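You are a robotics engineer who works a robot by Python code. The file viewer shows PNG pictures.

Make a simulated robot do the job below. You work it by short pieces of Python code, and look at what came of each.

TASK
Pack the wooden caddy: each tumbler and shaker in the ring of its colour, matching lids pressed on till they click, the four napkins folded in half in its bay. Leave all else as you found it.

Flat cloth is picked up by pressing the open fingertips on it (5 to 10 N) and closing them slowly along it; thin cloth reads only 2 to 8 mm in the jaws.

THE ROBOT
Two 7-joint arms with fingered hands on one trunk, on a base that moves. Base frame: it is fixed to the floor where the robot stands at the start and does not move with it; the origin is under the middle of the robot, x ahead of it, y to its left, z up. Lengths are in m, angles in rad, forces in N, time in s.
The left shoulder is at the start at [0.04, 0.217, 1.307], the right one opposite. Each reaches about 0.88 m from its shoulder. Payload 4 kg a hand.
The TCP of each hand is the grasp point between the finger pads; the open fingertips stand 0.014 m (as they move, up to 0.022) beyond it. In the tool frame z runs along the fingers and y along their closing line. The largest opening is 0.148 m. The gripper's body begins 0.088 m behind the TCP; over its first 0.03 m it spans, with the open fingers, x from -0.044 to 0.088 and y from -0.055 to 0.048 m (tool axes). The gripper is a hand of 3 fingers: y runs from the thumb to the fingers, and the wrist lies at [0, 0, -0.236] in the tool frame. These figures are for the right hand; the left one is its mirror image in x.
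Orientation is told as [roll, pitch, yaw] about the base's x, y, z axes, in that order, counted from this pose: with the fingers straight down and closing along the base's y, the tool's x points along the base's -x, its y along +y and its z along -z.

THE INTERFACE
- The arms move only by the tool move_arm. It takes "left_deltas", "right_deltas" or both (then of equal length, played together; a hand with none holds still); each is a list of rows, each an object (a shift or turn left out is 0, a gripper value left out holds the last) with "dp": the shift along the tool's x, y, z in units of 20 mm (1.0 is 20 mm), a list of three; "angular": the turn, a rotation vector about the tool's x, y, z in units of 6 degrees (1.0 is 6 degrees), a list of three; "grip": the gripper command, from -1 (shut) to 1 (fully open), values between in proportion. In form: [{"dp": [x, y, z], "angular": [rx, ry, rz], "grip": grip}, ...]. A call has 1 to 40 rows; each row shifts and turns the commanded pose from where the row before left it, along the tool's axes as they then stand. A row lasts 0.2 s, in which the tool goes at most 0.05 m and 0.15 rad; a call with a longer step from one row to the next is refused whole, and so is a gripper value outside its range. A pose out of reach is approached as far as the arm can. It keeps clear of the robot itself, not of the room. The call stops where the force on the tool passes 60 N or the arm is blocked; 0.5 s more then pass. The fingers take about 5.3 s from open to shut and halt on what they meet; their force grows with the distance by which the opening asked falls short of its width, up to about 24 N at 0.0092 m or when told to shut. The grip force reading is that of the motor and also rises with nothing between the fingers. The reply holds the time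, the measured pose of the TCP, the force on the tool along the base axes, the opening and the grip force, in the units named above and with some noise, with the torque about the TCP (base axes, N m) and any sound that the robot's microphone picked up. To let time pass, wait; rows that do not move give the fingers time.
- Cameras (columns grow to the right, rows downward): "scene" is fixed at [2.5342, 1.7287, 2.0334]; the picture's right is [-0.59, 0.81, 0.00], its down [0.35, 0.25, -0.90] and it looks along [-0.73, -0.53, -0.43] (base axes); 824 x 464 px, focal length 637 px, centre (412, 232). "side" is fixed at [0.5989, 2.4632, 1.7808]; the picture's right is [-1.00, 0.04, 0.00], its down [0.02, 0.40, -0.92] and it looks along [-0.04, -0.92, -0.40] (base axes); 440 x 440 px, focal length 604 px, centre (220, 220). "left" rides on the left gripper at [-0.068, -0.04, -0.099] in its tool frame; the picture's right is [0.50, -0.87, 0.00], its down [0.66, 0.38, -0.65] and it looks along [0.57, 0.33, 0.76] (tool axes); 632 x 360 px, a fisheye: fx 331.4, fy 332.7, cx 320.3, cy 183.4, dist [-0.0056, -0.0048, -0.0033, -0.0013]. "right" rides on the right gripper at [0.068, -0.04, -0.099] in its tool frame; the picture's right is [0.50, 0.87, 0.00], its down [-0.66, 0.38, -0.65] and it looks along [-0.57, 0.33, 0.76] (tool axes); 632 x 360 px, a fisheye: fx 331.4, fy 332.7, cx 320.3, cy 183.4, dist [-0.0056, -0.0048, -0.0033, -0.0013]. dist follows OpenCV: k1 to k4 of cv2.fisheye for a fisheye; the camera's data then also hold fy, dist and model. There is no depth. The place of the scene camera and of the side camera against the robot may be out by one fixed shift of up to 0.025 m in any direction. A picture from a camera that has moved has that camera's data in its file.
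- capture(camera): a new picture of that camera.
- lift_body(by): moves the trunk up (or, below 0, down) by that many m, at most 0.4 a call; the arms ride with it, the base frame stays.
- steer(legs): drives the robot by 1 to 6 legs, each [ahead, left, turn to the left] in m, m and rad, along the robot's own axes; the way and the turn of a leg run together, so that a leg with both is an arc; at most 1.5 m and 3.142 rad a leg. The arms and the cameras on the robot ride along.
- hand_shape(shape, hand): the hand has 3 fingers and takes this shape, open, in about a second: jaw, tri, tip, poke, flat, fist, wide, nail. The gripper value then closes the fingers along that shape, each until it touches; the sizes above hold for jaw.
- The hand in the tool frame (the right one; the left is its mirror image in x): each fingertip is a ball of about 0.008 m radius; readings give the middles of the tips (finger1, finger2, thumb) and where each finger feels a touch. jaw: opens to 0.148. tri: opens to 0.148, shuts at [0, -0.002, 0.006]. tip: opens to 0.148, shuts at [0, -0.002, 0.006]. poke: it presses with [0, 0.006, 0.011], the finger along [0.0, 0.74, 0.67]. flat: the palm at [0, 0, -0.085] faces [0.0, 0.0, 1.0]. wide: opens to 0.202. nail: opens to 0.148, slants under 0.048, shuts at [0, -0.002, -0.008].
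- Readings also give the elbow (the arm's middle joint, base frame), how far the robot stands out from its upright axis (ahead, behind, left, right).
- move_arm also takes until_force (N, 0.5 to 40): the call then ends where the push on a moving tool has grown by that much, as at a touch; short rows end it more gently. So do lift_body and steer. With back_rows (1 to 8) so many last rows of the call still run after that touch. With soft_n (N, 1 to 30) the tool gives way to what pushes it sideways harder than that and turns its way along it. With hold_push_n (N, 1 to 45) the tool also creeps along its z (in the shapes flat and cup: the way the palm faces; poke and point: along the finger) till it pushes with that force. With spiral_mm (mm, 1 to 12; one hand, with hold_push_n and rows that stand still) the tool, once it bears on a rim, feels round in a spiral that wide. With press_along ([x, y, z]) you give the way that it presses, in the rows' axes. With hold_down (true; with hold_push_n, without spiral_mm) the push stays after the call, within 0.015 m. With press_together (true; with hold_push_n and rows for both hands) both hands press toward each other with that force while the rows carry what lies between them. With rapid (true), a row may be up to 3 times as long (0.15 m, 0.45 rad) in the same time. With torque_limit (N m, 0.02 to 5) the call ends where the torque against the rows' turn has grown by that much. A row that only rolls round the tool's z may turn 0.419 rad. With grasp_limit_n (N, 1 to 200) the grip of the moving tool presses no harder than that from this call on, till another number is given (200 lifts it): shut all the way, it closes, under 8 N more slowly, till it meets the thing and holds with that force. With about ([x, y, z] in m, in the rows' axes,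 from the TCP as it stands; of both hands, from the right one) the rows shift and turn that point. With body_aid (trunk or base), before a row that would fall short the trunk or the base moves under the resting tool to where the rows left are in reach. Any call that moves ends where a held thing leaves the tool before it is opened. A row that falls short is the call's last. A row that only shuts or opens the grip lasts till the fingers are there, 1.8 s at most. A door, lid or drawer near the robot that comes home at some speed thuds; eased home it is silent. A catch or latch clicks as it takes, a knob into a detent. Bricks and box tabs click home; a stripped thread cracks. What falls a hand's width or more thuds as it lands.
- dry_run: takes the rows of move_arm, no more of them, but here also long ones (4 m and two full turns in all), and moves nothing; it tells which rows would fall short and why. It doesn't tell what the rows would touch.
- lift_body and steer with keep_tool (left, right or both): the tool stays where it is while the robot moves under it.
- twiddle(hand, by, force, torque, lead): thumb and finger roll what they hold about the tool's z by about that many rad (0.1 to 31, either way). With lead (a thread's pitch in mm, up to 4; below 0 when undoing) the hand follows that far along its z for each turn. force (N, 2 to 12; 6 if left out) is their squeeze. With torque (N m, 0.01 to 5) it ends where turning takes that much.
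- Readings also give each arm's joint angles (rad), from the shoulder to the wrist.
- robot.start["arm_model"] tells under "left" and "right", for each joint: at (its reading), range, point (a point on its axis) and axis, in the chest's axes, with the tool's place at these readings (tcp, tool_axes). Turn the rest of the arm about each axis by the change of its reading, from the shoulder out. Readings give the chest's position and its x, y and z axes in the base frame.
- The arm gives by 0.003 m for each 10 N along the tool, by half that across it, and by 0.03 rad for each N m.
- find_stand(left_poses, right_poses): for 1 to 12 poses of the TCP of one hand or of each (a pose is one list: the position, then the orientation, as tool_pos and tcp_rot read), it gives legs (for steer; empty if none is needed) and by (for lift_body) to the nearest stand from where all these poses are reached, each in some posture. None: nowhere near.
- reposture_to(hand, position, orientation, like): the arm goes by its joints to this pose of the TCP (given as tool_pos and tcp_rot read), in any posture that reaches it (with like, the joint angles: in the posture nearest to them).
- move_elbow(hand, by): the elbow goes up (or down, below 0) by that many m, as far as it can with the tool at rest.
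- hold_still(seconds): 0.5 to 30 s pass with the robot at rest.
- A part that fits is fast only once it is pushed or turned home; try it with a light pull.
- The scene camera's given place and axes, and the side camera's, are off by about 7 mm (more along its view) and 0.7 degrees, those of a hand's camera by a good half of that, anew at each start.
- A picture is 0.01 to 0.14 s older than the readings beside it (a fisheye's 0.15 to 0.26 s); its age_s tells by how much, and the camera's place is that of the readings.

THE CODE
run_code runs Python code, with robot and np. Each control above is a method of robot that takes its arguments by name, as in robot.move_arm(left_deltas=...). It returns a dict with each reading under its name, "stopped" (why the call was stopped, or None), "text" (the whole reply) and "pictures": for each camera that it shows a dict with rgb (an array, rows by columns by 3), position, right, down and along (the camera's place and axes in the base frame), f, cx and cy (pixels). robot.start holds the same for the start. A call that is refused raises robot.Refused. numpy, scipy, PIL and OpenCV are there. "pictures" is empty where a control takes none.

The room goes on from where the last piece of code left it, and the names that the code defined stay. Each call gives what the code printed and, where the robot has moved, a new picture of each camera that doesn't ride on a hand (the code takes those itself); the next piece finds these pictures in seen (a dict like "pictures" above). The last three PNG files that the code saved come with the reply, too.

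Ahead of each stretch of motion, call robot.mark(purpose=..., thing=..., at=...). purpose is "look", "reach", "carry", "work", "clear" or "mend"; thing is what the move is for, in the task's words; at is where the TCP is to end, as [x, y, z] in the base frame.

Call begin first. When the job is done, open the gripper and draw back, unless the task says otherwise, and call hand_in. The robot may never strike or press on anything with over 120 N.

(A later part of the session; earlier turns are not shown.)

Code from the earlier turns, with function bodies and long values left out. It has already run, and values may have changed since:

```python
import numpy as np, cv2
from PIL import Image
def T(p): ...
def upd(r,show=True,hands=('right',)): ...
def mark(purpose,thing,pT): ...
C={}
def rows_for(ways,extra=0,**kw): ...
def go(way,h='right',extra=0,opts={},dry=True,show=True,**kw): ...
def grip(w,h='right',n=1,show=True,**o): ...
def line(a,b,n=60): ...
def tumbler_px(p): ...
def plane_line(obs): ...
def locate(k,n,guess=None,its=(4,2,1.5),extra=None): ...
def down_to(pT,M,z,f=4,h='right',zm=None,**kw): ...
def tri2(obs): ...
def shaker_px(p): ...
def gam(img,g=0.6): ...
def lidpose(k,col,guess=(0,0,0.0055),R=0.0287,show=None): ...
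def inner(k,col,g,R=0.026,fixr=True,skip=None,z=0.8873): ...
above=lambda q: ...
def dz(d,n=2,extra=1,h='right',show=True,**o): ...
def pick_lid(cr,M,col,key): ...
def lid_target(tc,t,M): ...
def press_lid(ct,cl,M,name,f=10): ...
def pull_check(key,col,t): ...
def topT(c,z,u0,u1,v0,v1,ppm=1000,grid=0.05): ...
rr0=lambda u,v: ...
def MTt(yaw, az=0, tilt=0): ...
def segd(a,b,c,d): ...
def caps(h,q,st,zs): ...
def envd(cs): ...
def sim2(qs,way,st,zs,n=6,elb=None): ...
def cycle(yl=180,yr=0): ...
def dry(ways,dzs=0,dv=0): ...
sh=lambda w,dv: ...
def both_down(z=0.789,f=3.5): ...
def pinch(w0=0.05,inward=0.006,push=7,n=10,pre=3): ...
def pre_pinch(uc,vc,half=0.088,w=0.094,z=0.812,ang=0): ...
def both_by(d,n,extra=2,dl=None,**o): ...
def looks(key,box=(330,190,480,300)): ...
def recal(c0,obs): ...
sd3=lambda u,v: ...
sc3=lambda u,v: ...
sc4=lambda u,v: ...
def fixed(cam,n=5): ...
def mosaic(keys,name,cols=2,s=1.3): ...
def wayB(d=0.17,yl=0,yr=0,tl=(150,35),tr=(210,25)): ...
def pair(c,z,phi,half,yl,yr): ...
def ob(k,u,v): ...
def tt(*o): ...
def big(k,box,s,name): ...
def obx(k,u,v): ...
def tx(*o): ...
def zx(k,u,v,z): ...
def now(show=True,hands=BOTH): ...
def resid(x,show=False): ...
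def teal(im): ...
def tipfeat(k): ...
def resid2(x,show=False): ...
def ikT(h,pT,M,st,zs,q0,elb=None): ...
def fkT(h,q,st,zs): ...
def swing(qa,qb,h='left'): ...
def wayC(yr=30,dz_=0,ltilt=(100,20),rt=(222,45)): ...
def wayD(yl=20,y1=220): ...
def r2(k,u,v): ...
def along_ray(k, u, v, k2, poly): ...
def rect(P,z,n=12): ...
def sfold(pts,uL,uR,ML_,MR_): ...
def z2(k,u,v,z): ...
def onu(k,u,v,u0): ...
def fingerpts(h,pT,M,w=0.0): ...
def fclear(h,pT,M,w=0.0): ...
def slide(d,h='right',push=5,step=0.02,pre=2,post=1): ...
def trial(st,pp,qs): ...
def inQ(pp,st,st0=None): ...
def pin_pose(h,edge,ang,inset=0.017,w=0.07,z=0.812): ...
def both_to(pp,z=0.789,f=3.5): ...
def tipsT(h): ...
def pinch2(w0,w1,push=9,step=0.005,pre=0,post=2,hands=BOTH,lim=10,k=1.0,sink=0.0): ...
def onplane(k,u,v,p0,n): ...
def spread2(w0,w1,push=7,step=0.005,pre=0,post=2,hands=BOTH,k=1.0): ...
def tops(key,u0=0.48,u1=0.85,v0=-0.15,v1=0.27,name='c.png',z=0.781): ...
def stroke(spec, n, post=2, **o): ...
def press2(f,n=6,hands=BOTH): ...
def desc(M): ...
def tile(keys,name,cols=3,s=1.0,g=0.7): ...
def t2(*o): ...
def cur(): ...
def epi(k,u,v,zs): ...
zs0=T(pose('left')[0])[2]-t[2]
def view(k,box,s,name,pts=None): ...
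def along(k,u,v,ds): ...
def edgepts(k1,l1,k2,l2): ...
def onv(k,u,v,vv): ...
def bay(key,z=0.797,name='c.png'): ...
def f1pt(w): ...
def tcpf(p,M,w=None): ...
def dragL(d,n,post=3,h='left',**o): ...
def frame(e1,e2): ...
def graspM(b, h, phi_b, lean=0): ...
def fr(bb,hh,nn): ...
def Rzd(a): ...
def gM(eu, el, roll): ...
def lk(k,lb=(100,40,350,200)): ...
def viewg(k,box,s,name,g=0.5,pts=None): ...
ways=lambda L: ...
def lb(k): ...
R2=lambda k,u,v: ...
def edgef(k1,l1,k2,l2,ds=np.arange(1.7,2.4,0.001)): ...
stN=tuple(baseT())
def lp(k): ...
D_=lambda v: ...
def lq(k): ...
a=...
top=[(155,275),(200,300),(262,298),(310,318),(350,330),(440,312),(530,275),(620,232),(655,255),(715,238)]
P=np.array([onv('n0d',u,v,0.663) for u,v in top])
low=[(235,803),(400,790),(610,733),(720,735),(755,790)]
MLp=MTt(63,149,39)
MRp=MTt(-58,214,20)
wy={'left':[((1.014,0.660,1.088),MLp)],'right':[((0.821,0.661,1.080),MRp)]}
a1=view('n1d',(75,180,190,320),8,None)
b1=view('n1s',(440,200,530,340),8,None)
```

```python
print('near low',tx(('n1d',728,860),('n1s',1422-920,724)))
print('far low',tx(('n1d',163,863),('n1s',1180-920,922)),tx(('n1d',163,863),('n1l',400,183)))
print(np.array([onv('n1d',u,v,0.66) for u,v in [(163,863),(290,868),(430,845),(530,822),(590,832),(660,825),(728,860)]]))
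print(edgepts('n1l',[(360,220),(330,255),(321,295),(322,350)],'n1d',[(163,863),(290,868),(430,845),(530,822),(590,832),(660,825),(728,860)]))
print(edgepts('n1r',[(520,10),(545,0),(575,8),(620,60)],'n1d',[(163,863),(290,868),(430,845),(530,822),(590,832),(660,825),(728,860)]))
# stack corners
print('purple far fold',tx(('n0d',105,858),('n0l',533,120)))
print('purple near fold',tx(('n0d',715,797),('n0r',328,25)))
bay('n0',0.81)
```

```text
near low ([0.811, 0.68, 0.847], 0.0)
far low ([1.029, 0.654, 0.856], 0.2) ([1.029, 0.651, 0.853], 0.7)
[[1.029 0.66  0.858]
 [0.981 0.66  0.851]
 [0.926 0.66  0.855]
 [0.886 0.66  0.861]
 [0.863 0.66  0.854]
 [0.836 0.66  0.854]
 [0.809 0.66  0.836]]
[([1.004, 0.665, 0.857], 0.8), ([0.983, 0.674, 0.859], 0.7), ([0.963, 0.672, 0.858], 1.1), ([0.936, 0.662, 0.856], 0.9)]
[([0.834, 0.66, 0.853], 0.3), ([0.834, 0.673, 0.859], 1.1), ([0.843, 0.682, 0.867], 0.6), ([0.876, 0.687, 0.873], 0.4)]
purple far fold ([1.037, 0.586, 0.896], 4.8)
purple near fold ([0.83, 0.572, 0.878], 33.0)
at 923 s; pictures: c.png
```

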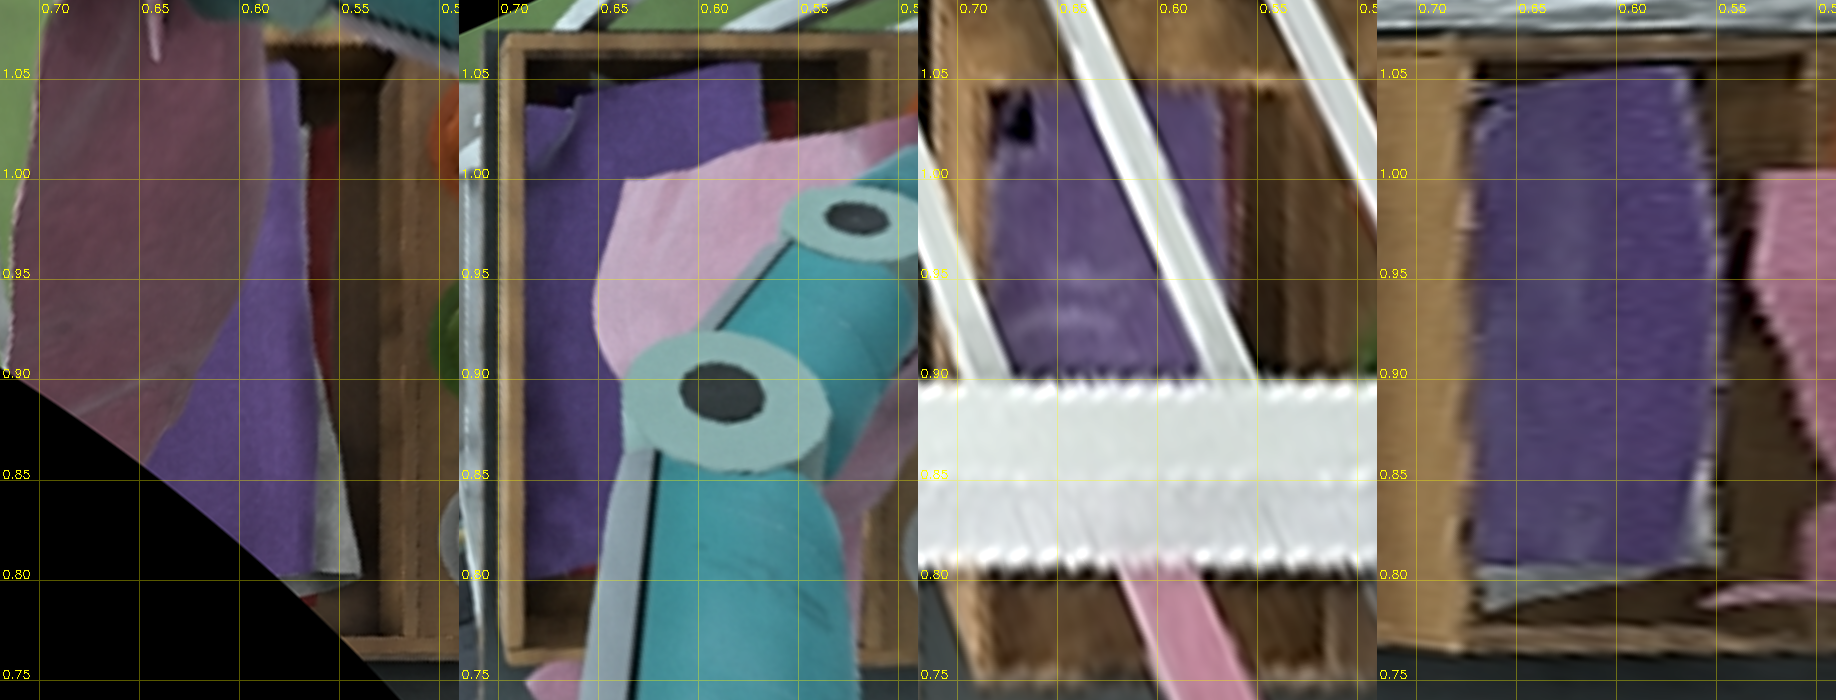

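```python
Rp=[(0.660,1.062),(0.658,1.040),(0.615,1.000),(0.566,0.938),(0.557,0.920),(0.564,0.903),(0.592,0.881),(0.612,0.861)]
Lp=[(0.662,1.068),(0.661,1.046),(0.618,1.007),(0.568,0.946),(0.559,0.929),(0.566,0.911),(0.596,0.889),(0.618,0.869)]
WP={'left':[((1.017,v,z),MLp) for v,z in Lp],'right':[((0.820,v,z),MRp) for v,z in Rp]}
q=sim2(cur(),[(str(i),{h:WP[h][i] for h in WP}) for i in (1,4,7)],stN,zs0)
a=rows_for(WP,2,vmax=0.05); print(len(a['left_deltas']))
print(robot.dry_run(**a)['text'])
```

```text
1 arms 0.042 fore-fing
    left  [ 1.08  0.23 -0.58  1.24  1.24 -1.69 -2.56] err 0.000 mg 0.45(j7) elb [0.66 0.85 1.11] 0.072 fing-rail
    right [ 1.22  0.01 -1.06  1.58  1.73 -2.24  1.52] err 0.000 mg 0.41(j2) elb [0.67 0.37 1.14] 0.198 fing-cup
4 arms 0.045 wr-hand
    left  [ 0.98  0.02 -0.69  0.99  0.93 -1.32 -2.66] err 0.000 mg 0.35(j7) elb [0.65 0.77 1.07] 0.025 fing-rail
    right [ 0.9   0.25 -0.98  1.72  1.46 -2.07  1.21] err 0.000 mg 0.65(j2) elb [0.62 0.29 1.05] 0.05 fing-cup
7 arms 0.046 wr-hand
    left  [ 0.9   0.12 -0.68  0.95  0.95 -1.16 -2.83] err 0.000 mg 0.17(j7) elb [0.63 0.81 1.05] 0.025 fing-rail
    right [ 0.82  0.11 -1.02  1.54  1.22 -1.9   1.1 ] err 0.000 mg 0.51(j2) elb [0.6  0.34 1.02] 0.047 fing-cup
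32
every row is in reach
left fingertips at the last pose, as now bent (base frame): [[0.923, 0.764, 0.859], [0.917, 0.75, 0.86], [0.924, 0.754, 0.866]]
right fingertips at the last pose, as now bent (base frame): [[0.727, 0.735, 0.855], [0.732, 0.722, 0.855], [0.723, 0.722, 0.853]]
at 923 s; pictures: scene, side
```

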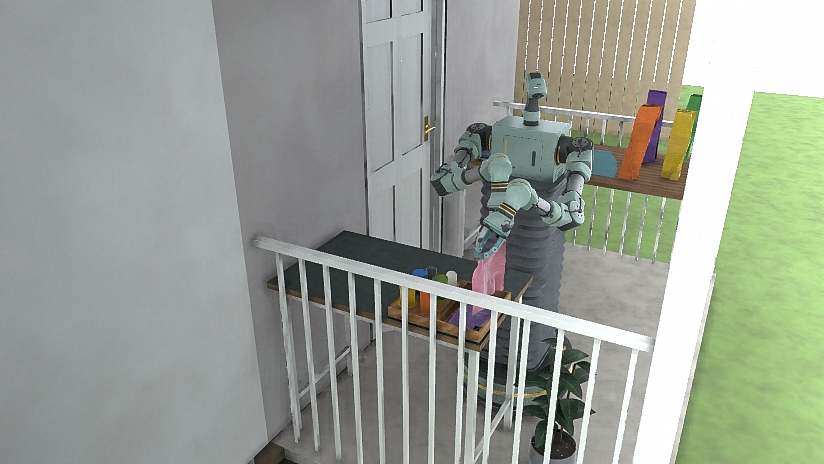

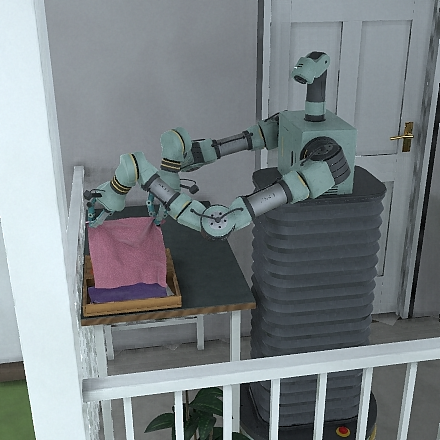

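```python
mark('work','pink napkin: fold in half in the bay',(1.017,0.618,0.869))
upd(robot.move_arm(**a),True,('left','right'))
lb('n2'); view('n2r',(0,0,632,360),2,None);view('n2l',(0,0,632,360),2,None)
print(tipsT('left').mean(0),tipsT('right').mean(0))
```

```text
t 930.2 stopped: None | base [0.2059, 0.6116, 0.125] chest z 1.2585
  left T [1.0164 0.618  0.8682] rpy [-38.7   2.4  62. ] F [2.5, 0.1, 1.5] M [0.07, 0.44, -0.09] w 0.0 gf 9.9 q [0.901, 0.119, -0.698, 0.965, 0.948, -1.169, -2.806] elb [0.63 0.81 1.05]
  right T [0.8199 0.6125 0.8606] rpy [ 19.8   0.8 -57.6] F [-0.5, 0.1, 0.5] M [-0.01, -0.06, 0.0] w 0.0 gf 9.6 q [0.815, 0.112, -1.016, 1.552, 1.223, -1.906, 1.093] elb [0.6  0.34 1.02]
  extra {'left_mean force': [2.41, -0.02, 1.67], 'right_mean force': [-0.08, 0.18, 0.32], "left joints allow a turn about the tool's z of": [0.349, -3.665], "right joints allow a turn about the tool's z of": [2.269, -4.189], 'stops so far': '1, the hardest at 64 N'}
[1.0202 0.6169 0.8612] [0.8234 0.6152 0.854 ]
at 930 s; pictures: scene, side, a.png, b.png, c.png
```

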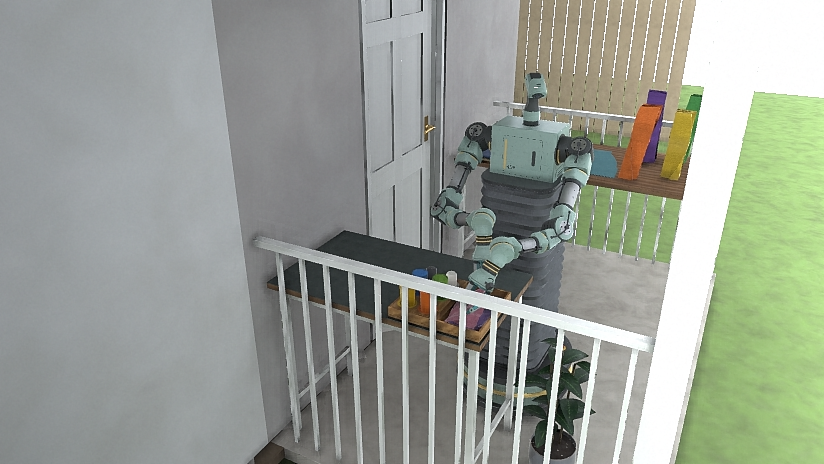

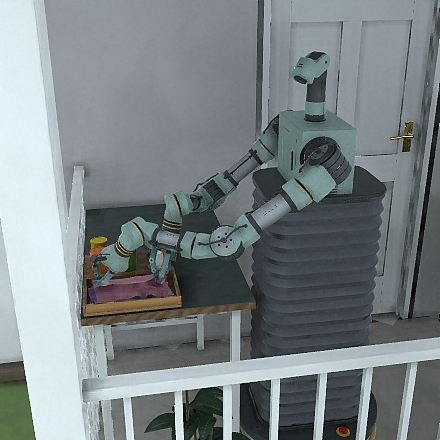

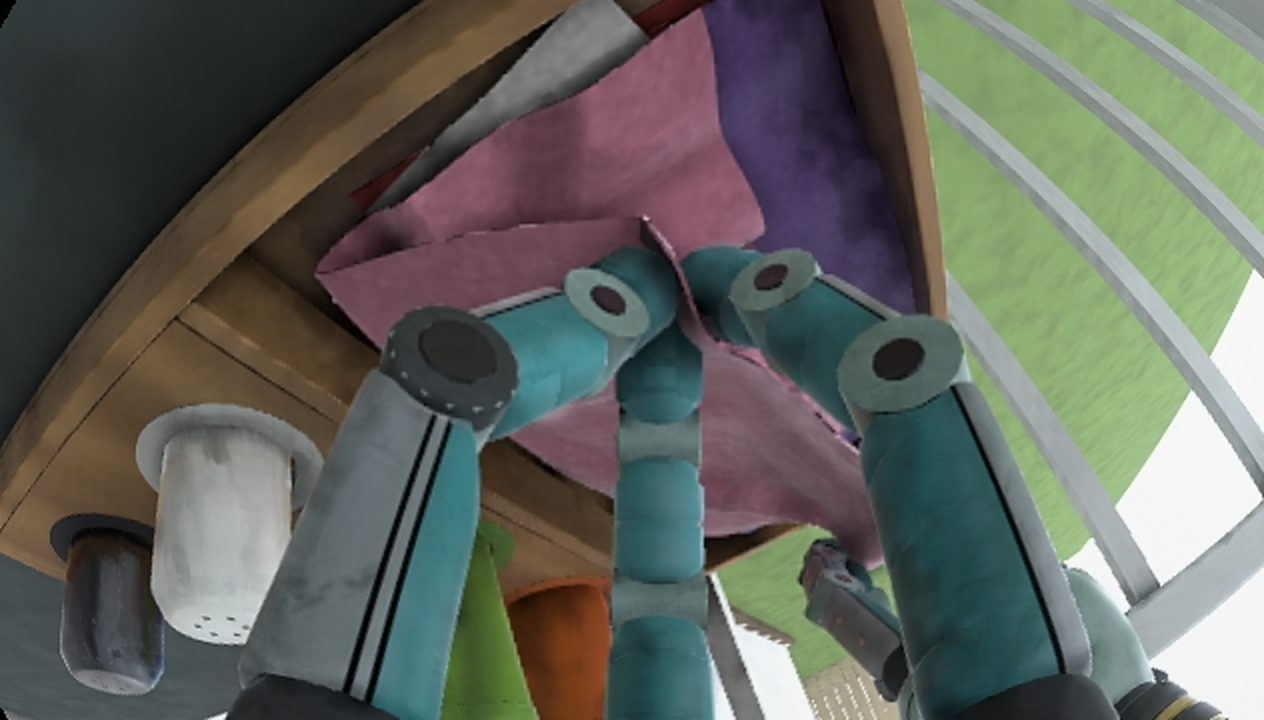

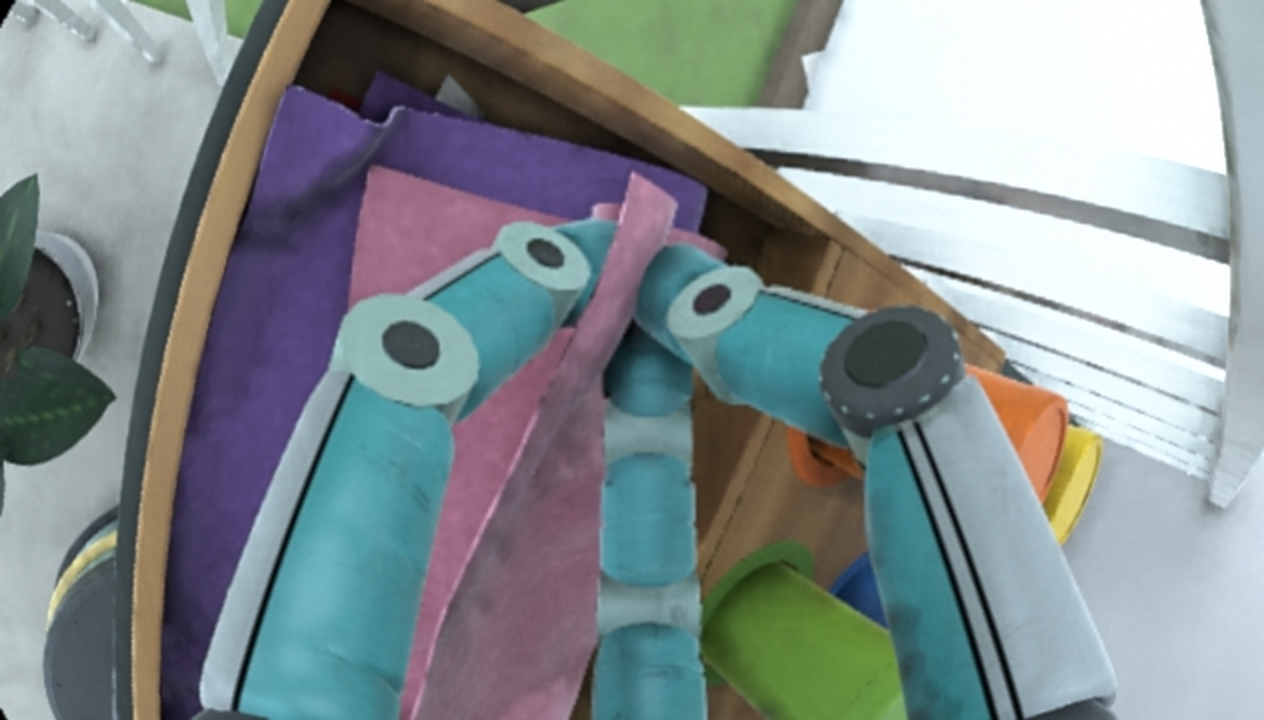

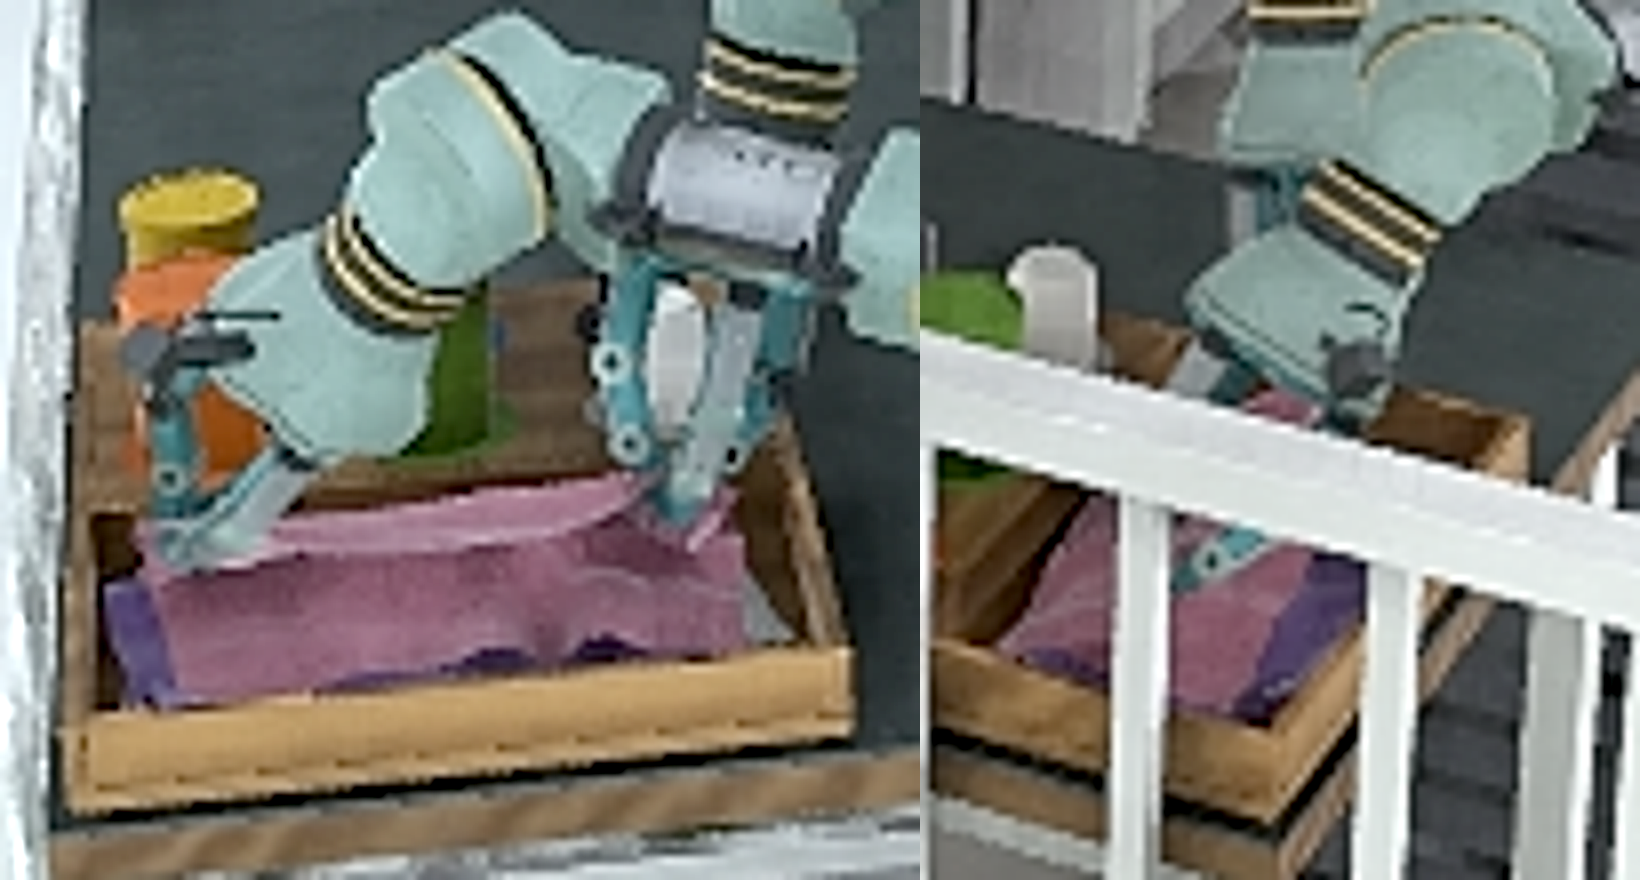

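```python
for z in (0.808,0.813,0.818):
    print(z,'near low',zx('n2r',702,10,z),'mid',zx('n2r',720,130,z),zx('n2r',763,228,z),'near fold',zx('n2r',316,272,z),'| far low',zx('n2l',370,167,z),zx('n2l',349,300,z),'far fold',zx('n2l',725,250,z))
print('far low',tx(('n2l',370,167),('n2s',1240-920,722)))
print('far fold',tx(('n2l',725,250),('n2s',1000-920,650)))
print('near fold',tx(('n2r',316,272),('n2d',738,490)))
print('near top',tx(('n2r',645,218),('n2d',692,548)))
bay('n2',0.814)
```

```text
0.808 near low [0.792, 0.654, 0.808] mid [0.824, 0.646, 0.808] [0.863, 0.645, 0.808] near fold [0.794, 0.543, 0.808] | far low [1.025, 0.663, 0.808] [0.994, 0.656, 0.808] far fold [1.043, 0.551, 0.808]
0.813 near low [0.789, 0.653, 0.813] mid [0.82, 0.645, 0.813] [0.857, 0.645, 0.813] near fold [0.791, 0.547, 0.813] | far low [1.025, 0.664, 0.813] [0.994, 0.658, 0.813] far fold [1.042, 0.556, 0.813]
0.818 near low [0.787, 0.652, 0.818] mid [0.816, 0.644, 0.818] [0.852, 0.644, 0.818] near fold [0.789, 0.55, 0.818] | far low [1.024, 0.665, 0.818] [0.995, 0.659, 0.818] far fold [1.042, 0.56, 0.818]
far low ([1.025, 0.662, 0.796], 3.4)
far fold ([1.043, 0.556, 0.811], 2.2)
near fold ([0.793, 0.545, 0.812], 2.8)
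near top ([0.82, 0.619, 0.829], 0.8)
at 930 s; pictures: c.png
```

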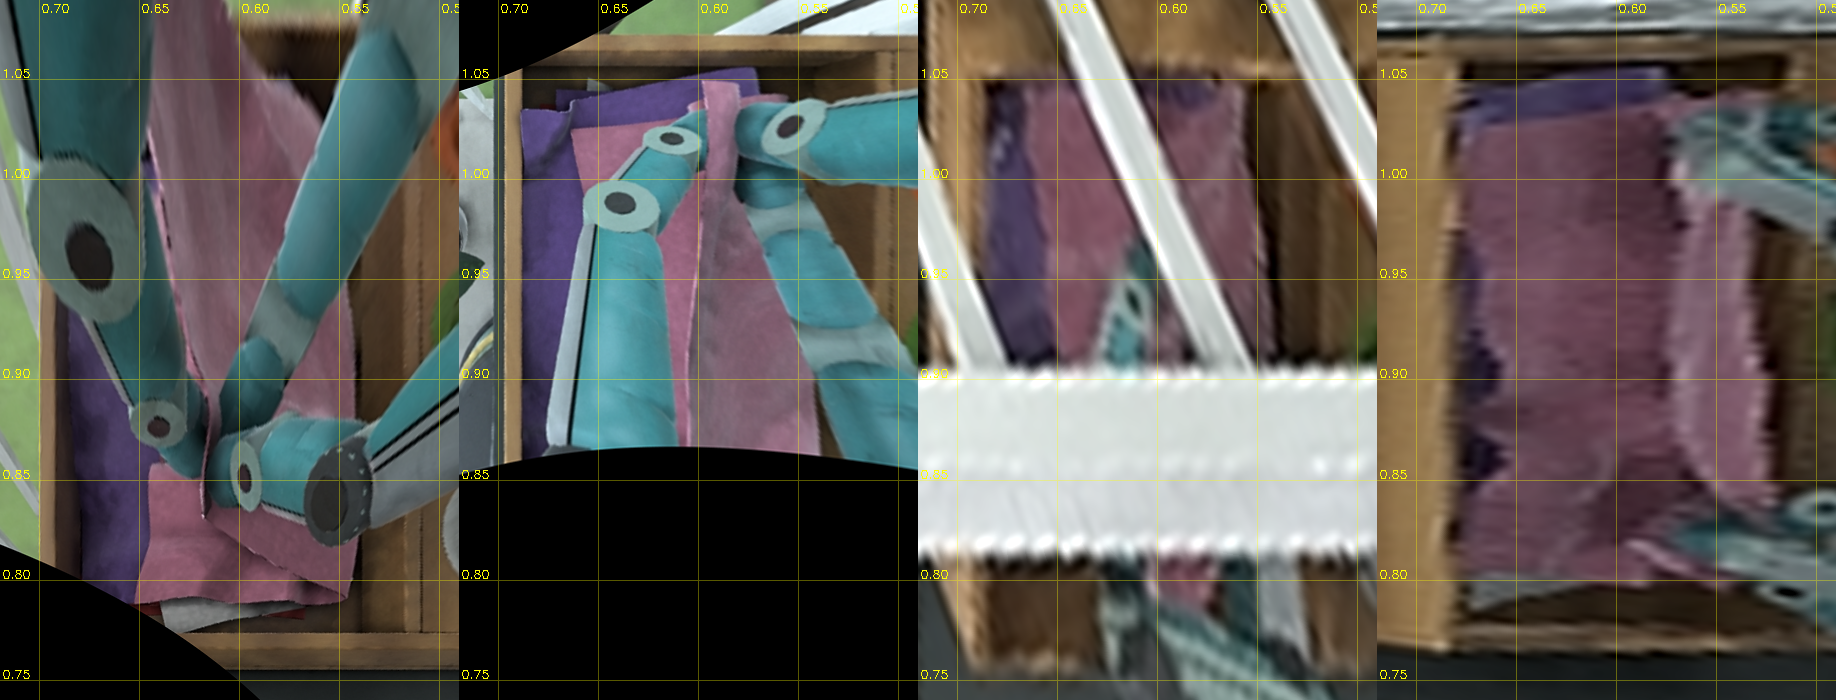

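```python
looks('n3',(400,200,600,347))
view('n3d',(140,255,180,305),22,'c.png')
viewg('n3r',(140,0,440,230),4,'a.png',0.8)
viewg('n3l',(160,50,400,230),5,'b.png',1.0) if False else view('n3l',(160,50,400,230),5,'b.png')
print(T(C['n3r']['position']),T(C['n3l']['position']))
```

```text
[0.7235 0.6326 0.9404] [1.0221 0.6974 0.9681]
at 930 s; pictures: c.png, a.png, b.png
```

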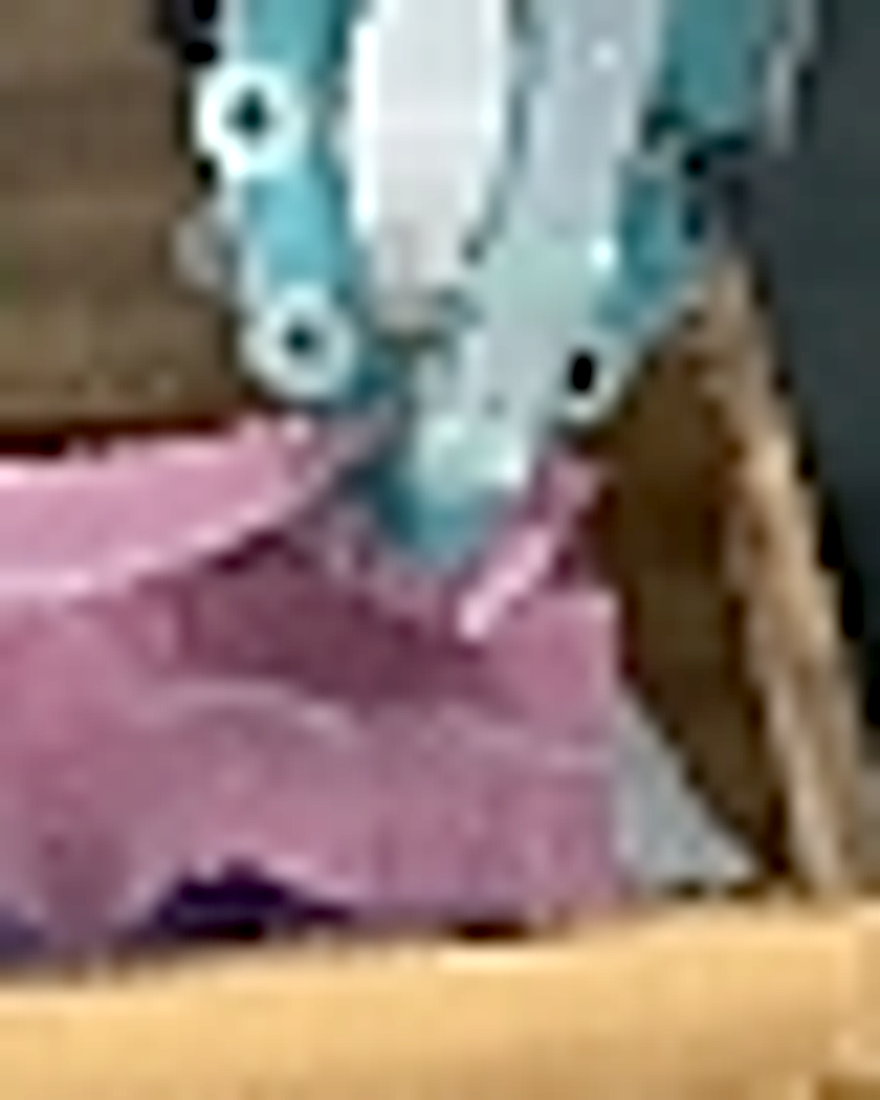

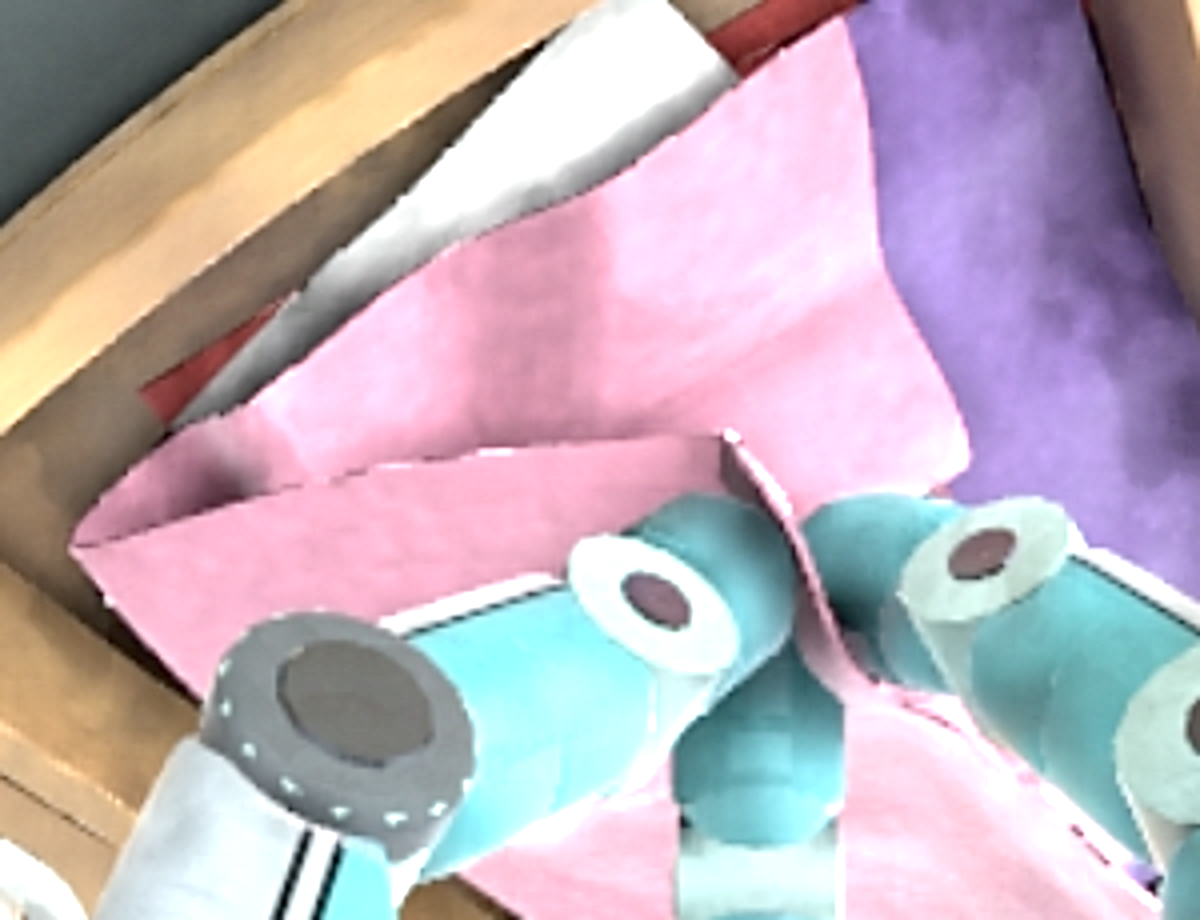

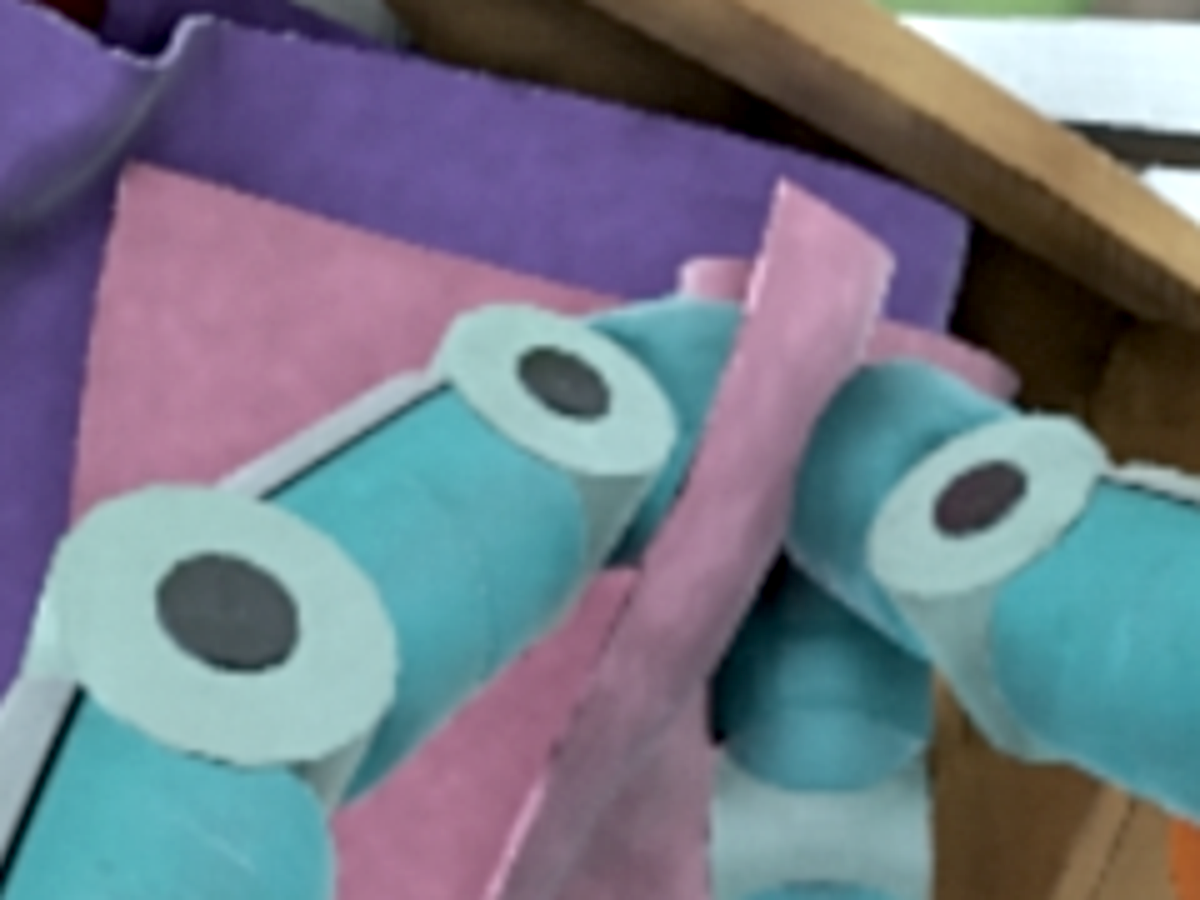

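```python
MRe=MTt(-58,214,17)
eR=np.array([0.816,0.626,0.838]); eL=np.array([1.010,0.637,0.846])
print(fclear('right',eR,MRe,0.02),fclear('left',eL,MLp,0.02))
print(fclear('right',eR+[0,0.012,0.015],MRe,0.024),fclear('left',eL+[0,0.012,0.015],MLp,0.024))
q=sim2(cur(),[('e',{'left':(eL,MLp),'right':(eR,MRe)}),('u',{'left':(eL+[-0.004,0.022,0.045],MLp),'right':(eR+[0,0.022,0.045],MRe)}),('u2',{'left':((0.995,0.66,0.96),MLp),'right':((0.805,0.645,0.96),MRe)})],stN,zs0)
```

```text
[(0.0096, 'near'), (0.0275, 'floor')] [(0.0156, 'outer'), (0.0323, 'rail')]
[(0.0218, 'near'), (0.033, 'outer')] [(0.0244, 'outer'), (0.0311, 'rail')]
e arms 0.042 wr-hand
    left  [ 0.86  0.15 -0.69  0.96  0.96 -1.11 -2.87] err 0.000 mg 0.13(j7) elb [0.63 0.82 1.04] 0.027 fing-rail
    right [ 0.82  0.05 -1.04  1.43  1.2  -1.88  1.07] err 0.000 mg 0.45(j2) elb [0.6  0.36 1.02] 0.06 fing-cup
u arms 0.039 wr-hand
    left  [ 0.87  0.23 -0.67  1.12  1.04 -1.28 -2.77] err 0.000 mg 0.23(j7) elb [0.63 0.85 1.04] 0.032 fing-rail
    right [ 0.88 -0.   -1.03  1.46  1.3  -2.02  1.18] err 0.000 mg 0.40(j2) elb [0.62 0.38 1.04] 0.071 hand-table
u2 arms 0.039 wr-hand
    left  [ 0.92  0.27 -0.65  1.31  1.13 -1.51 -2.6 ] err 0.000 mg 0.41(j7) elb [0.63 0.87 1.06] 0.037 fing-rail
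    right [ 1.01  0.02 -1.02  1.6   1.58 -2.26  1.44] err 0.000 mg 0.42(j2) elb [0.64 0.37 1.08] 0.107 fing-cup
at 930 s; pictures: none, as the robot has not moved
```

```python
mark('work','pink napkin: fold in half in the bay',eL)
go({'left':[((1.014,0.630,0.857),MLp),(eL,MLp)],'right':[((0.818,0.621,0.849),MTt(-58,214,18.5)),(eR,MRe)]},vmax=0.03)
mark('clear','pink napkin',(0.995,0.66,0.96))
grip(0.02,('left','right'),1)
go({'left':[(eL+[-0.001,0.008,0.012],MLp,0.02),(eL+[-0.004,0.022,0.045],MLp,0.02),((0.995,0.66,0.96),MLp,0.02)],
    'right':[(eR+[0,0.009,0.011],MRe,0.02),(eR+[0,0.022,0.045],MRe,0.02),((0.808,0.648,0.955),MRe,0.02)]},vmax=0.06)
lb('n4'); view('n4r',(0,0,632,360),2,None);view('n4l',(0,0,632,360),2,None)
```

```text
rows 6
t 931.8 stopped: None | base [0.2059, 0.6116, 0.125] chest z 1.2585
  left T [1.0097 0.6369 0.8465] rpy [-39.    2.6  62. ] F [2.8, -0.1, 1.6] M [0.09, 0.49, -0.09] w 0.0 gf 10.4 q [0.857, 0.157, -0.698, 0.977, 0.955, -1.115, -2.852] elb [0.62 0.83 1.04]
  right T [0.8161 0.6258 0.8387] rpy [ 17.4   0.9 -57.8] F [-0.3, -0.5, 0.2] M [0.09, -0.03, 0.04] w 0.0 gf 10.1 q [0.808, 0.063, -1.037, 1.459, 1.201, -1.878, 1.07] elb [0.6  0.36 1.02]
  extra {"left joints allow a turn about the tool's z of": [0.175, -3.84], "right joints allow a turn about the tool's z of": [2.094, -4.189], 'stops so far': '1, the hardest at 64 N'}
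t 933.0 stopped: None | base [0.2059, 0.6116, 0.125] chest z 1.2585
  left T [1.0094 0.6367 0.8465] rpy [-39.    2.6  62. ] F [2.9, 0.3, 1.7] M [0.05, 0.5, -0.13] w 0.02 gf 0.0 q [0.857, 0.157, -0.698, 0.979, 0.955, -1.117, -2.852] elb [0.62 0.83 1.04]
  right T [0.8162 0.6255 0.8385] rpy [ 17.3   0.9 -57.8] F [-0.3, -0.5, 0.2] M [0.09, -0.04, 0.03] w 0.0212 gf 0.1 q [0.808, 0.065, -1.037, 1.457, 1.201, -1.876, 1.068] elb [0.6  0.36 1.02]
  extra {'left_mean force': [2.85, -0.05, 1.83], 'right_mean force': [-0.42, -0.64, 0.12], "left joints allow a turn about the tool's z of": [0.175, -3.84], "right joints allow a turn about the tool's z of": [2.094, -4.189], 'stops so far': '1, the hardest at 64 N'}
rows 11
t 935.9 stopped: None | base [0.2059, 0.6116, 0.125] chest z 1.2583
  left T [0.995  0.6601 0.9597] rpy [-39.    2.7  62.5] F [2.4, 0.4, 0.9] M [0.0, 0.38, -0.13] w 0.02 gf 0.1 q [0.916, 0.269, -0.648, 1.328, 1.122, -1.515, -2.574] elb [0.63 0.87 1.06]
  right T [0.8078 0.6492 0.9553] rpy [ 16.7   0.3 -57.9] F [-0.6, -0.1, -0.4] M [0.05, -0.1, -0.01] w 0.0208 gf 0.1 q [1.0, 0.009, -1.019, 1.588, 1.559, -2.251, 1.428] elb [0.64 0.38 1.07]
  extra {"left joints allow a turn about the tool's z of": [0.524, -2.967], "right joints allow a turn about the tool's z of": [1.571, -4.363], 'stops so far': '1, the hardest at 64 N'}
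at 936 s; pictures: scene, side, a.png, b.png, c.png
```

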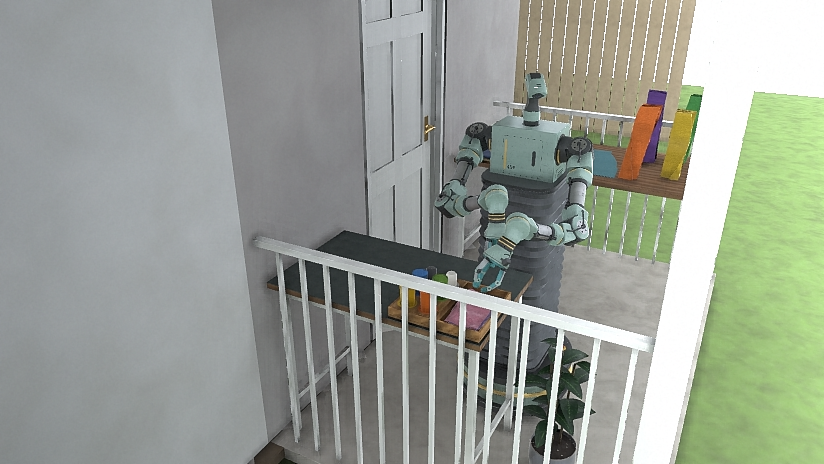

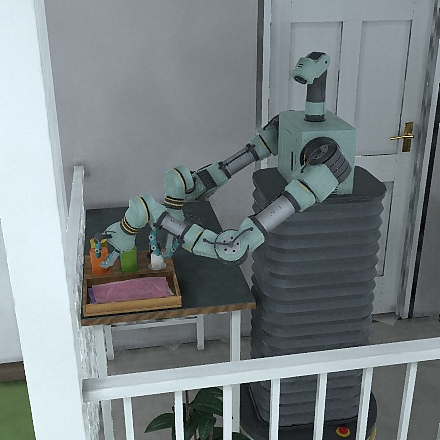

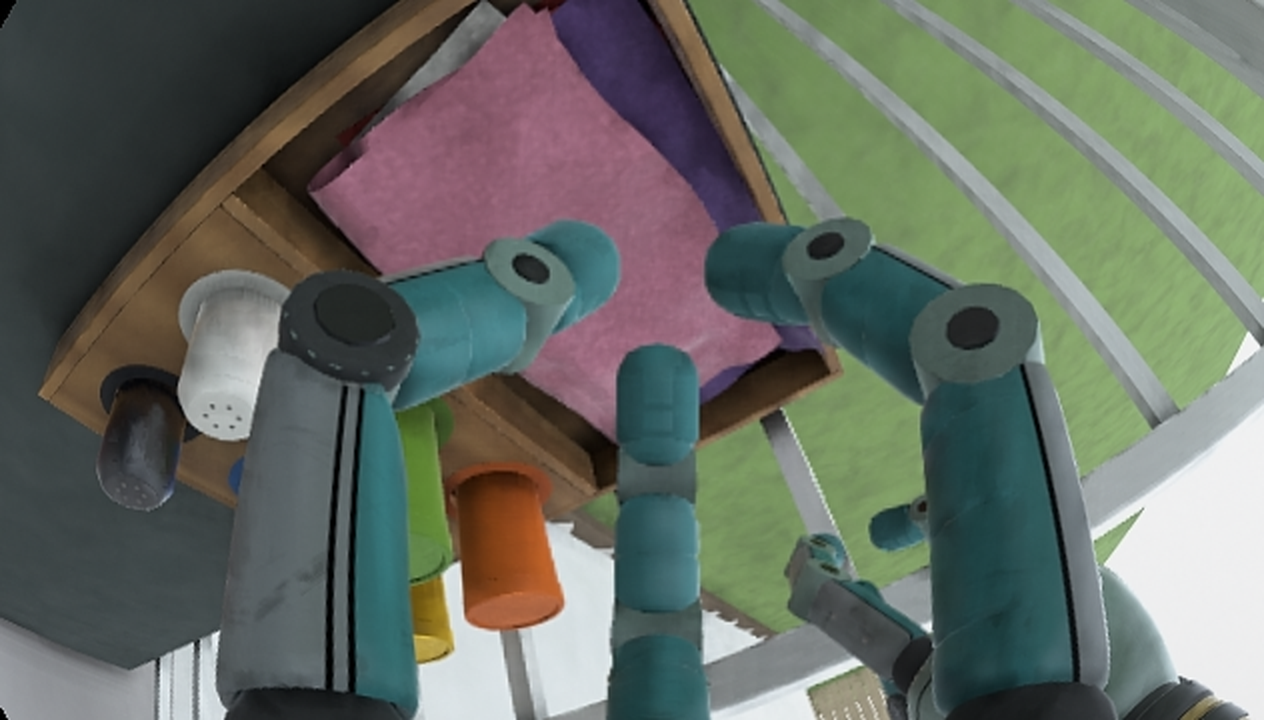

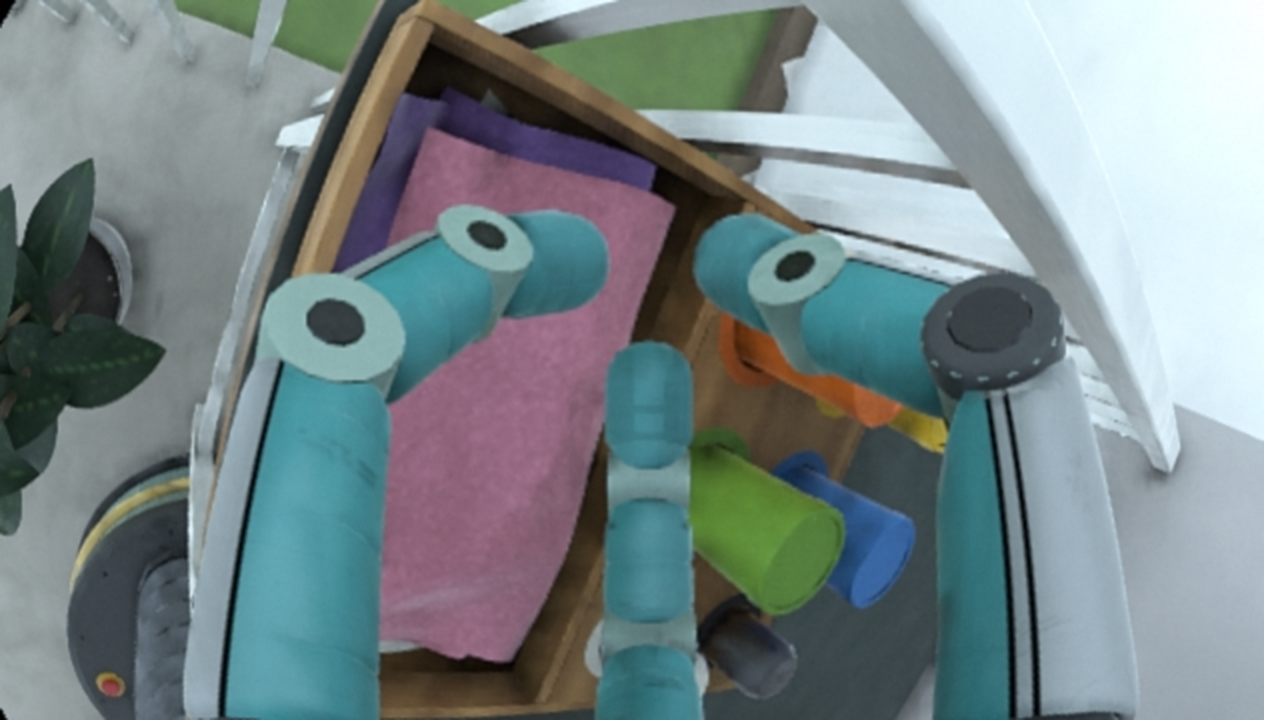

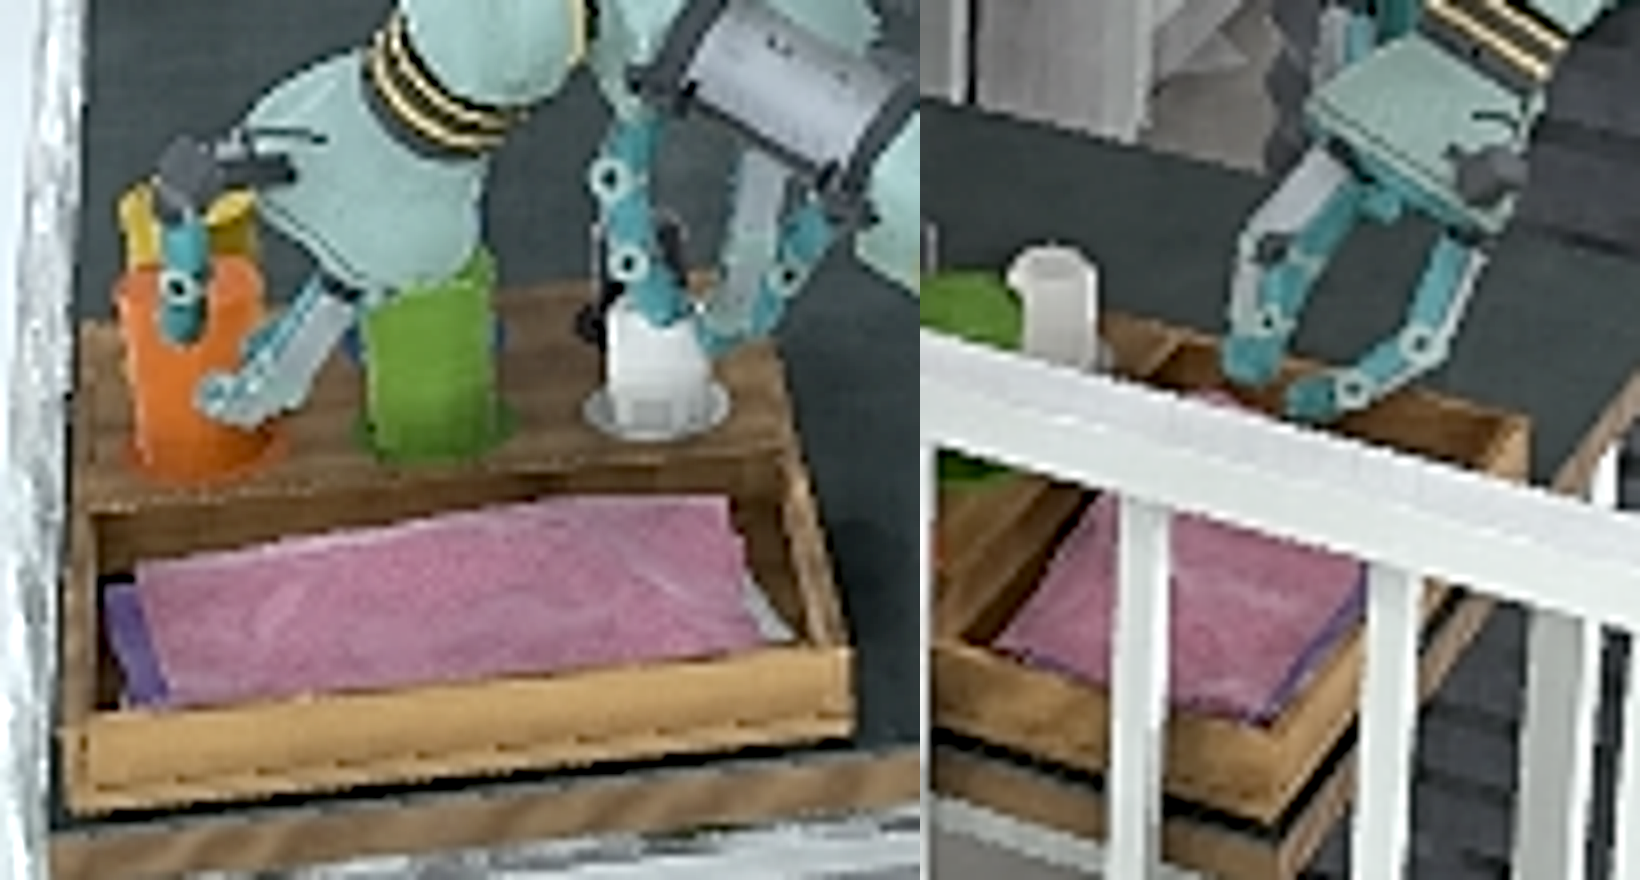

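```python
print('near fold',tx(('n4r',310,188),('n4l',512,660)),tx(('n4r',310,188),('n4d',726,497)))
print('far fold',tx(('n4l',675,208),('n4d',137,565)),tx(('n4l',675,208),('n4s',998-920,648)))
print('far top',tx(('n4l',430,127),('n4r',782,342)),tx(('n4l',430,127),('n4s',1252-920,722)))
for z in (0.812,0.82):
    print(z,'near top',zx('n4r',525,3,z),'near low',zx('n4r',549,10,z))
bay('n4',0.818)
view('n4r',(140,0,440,230),4,'a.png'); view('n4l',(160,20,400,350),3,'b.png')
```

```text
near fold ([0.795, 0.541, 0.811], 1.2) ([0.797, 0.539, 0.807], 1.8)
far fold ([1.045, 0.546, 0.805], 0.2) ([1.043, 0.555, 0.813], 2.4)
far top ([1.03, 0.67, 0.805], 1.1) ([1.03, 0.67, 0.802], 1.9)
0.812 near top [0.784, 0.651, 0.812] near low [0.791, 0.656, 0.812]
0.82 near top [0.782, 0.651, 0.82] near low [0.788, 0.656, 0.82]
at 936 s; pictures: c.png, a.png, b.png
```

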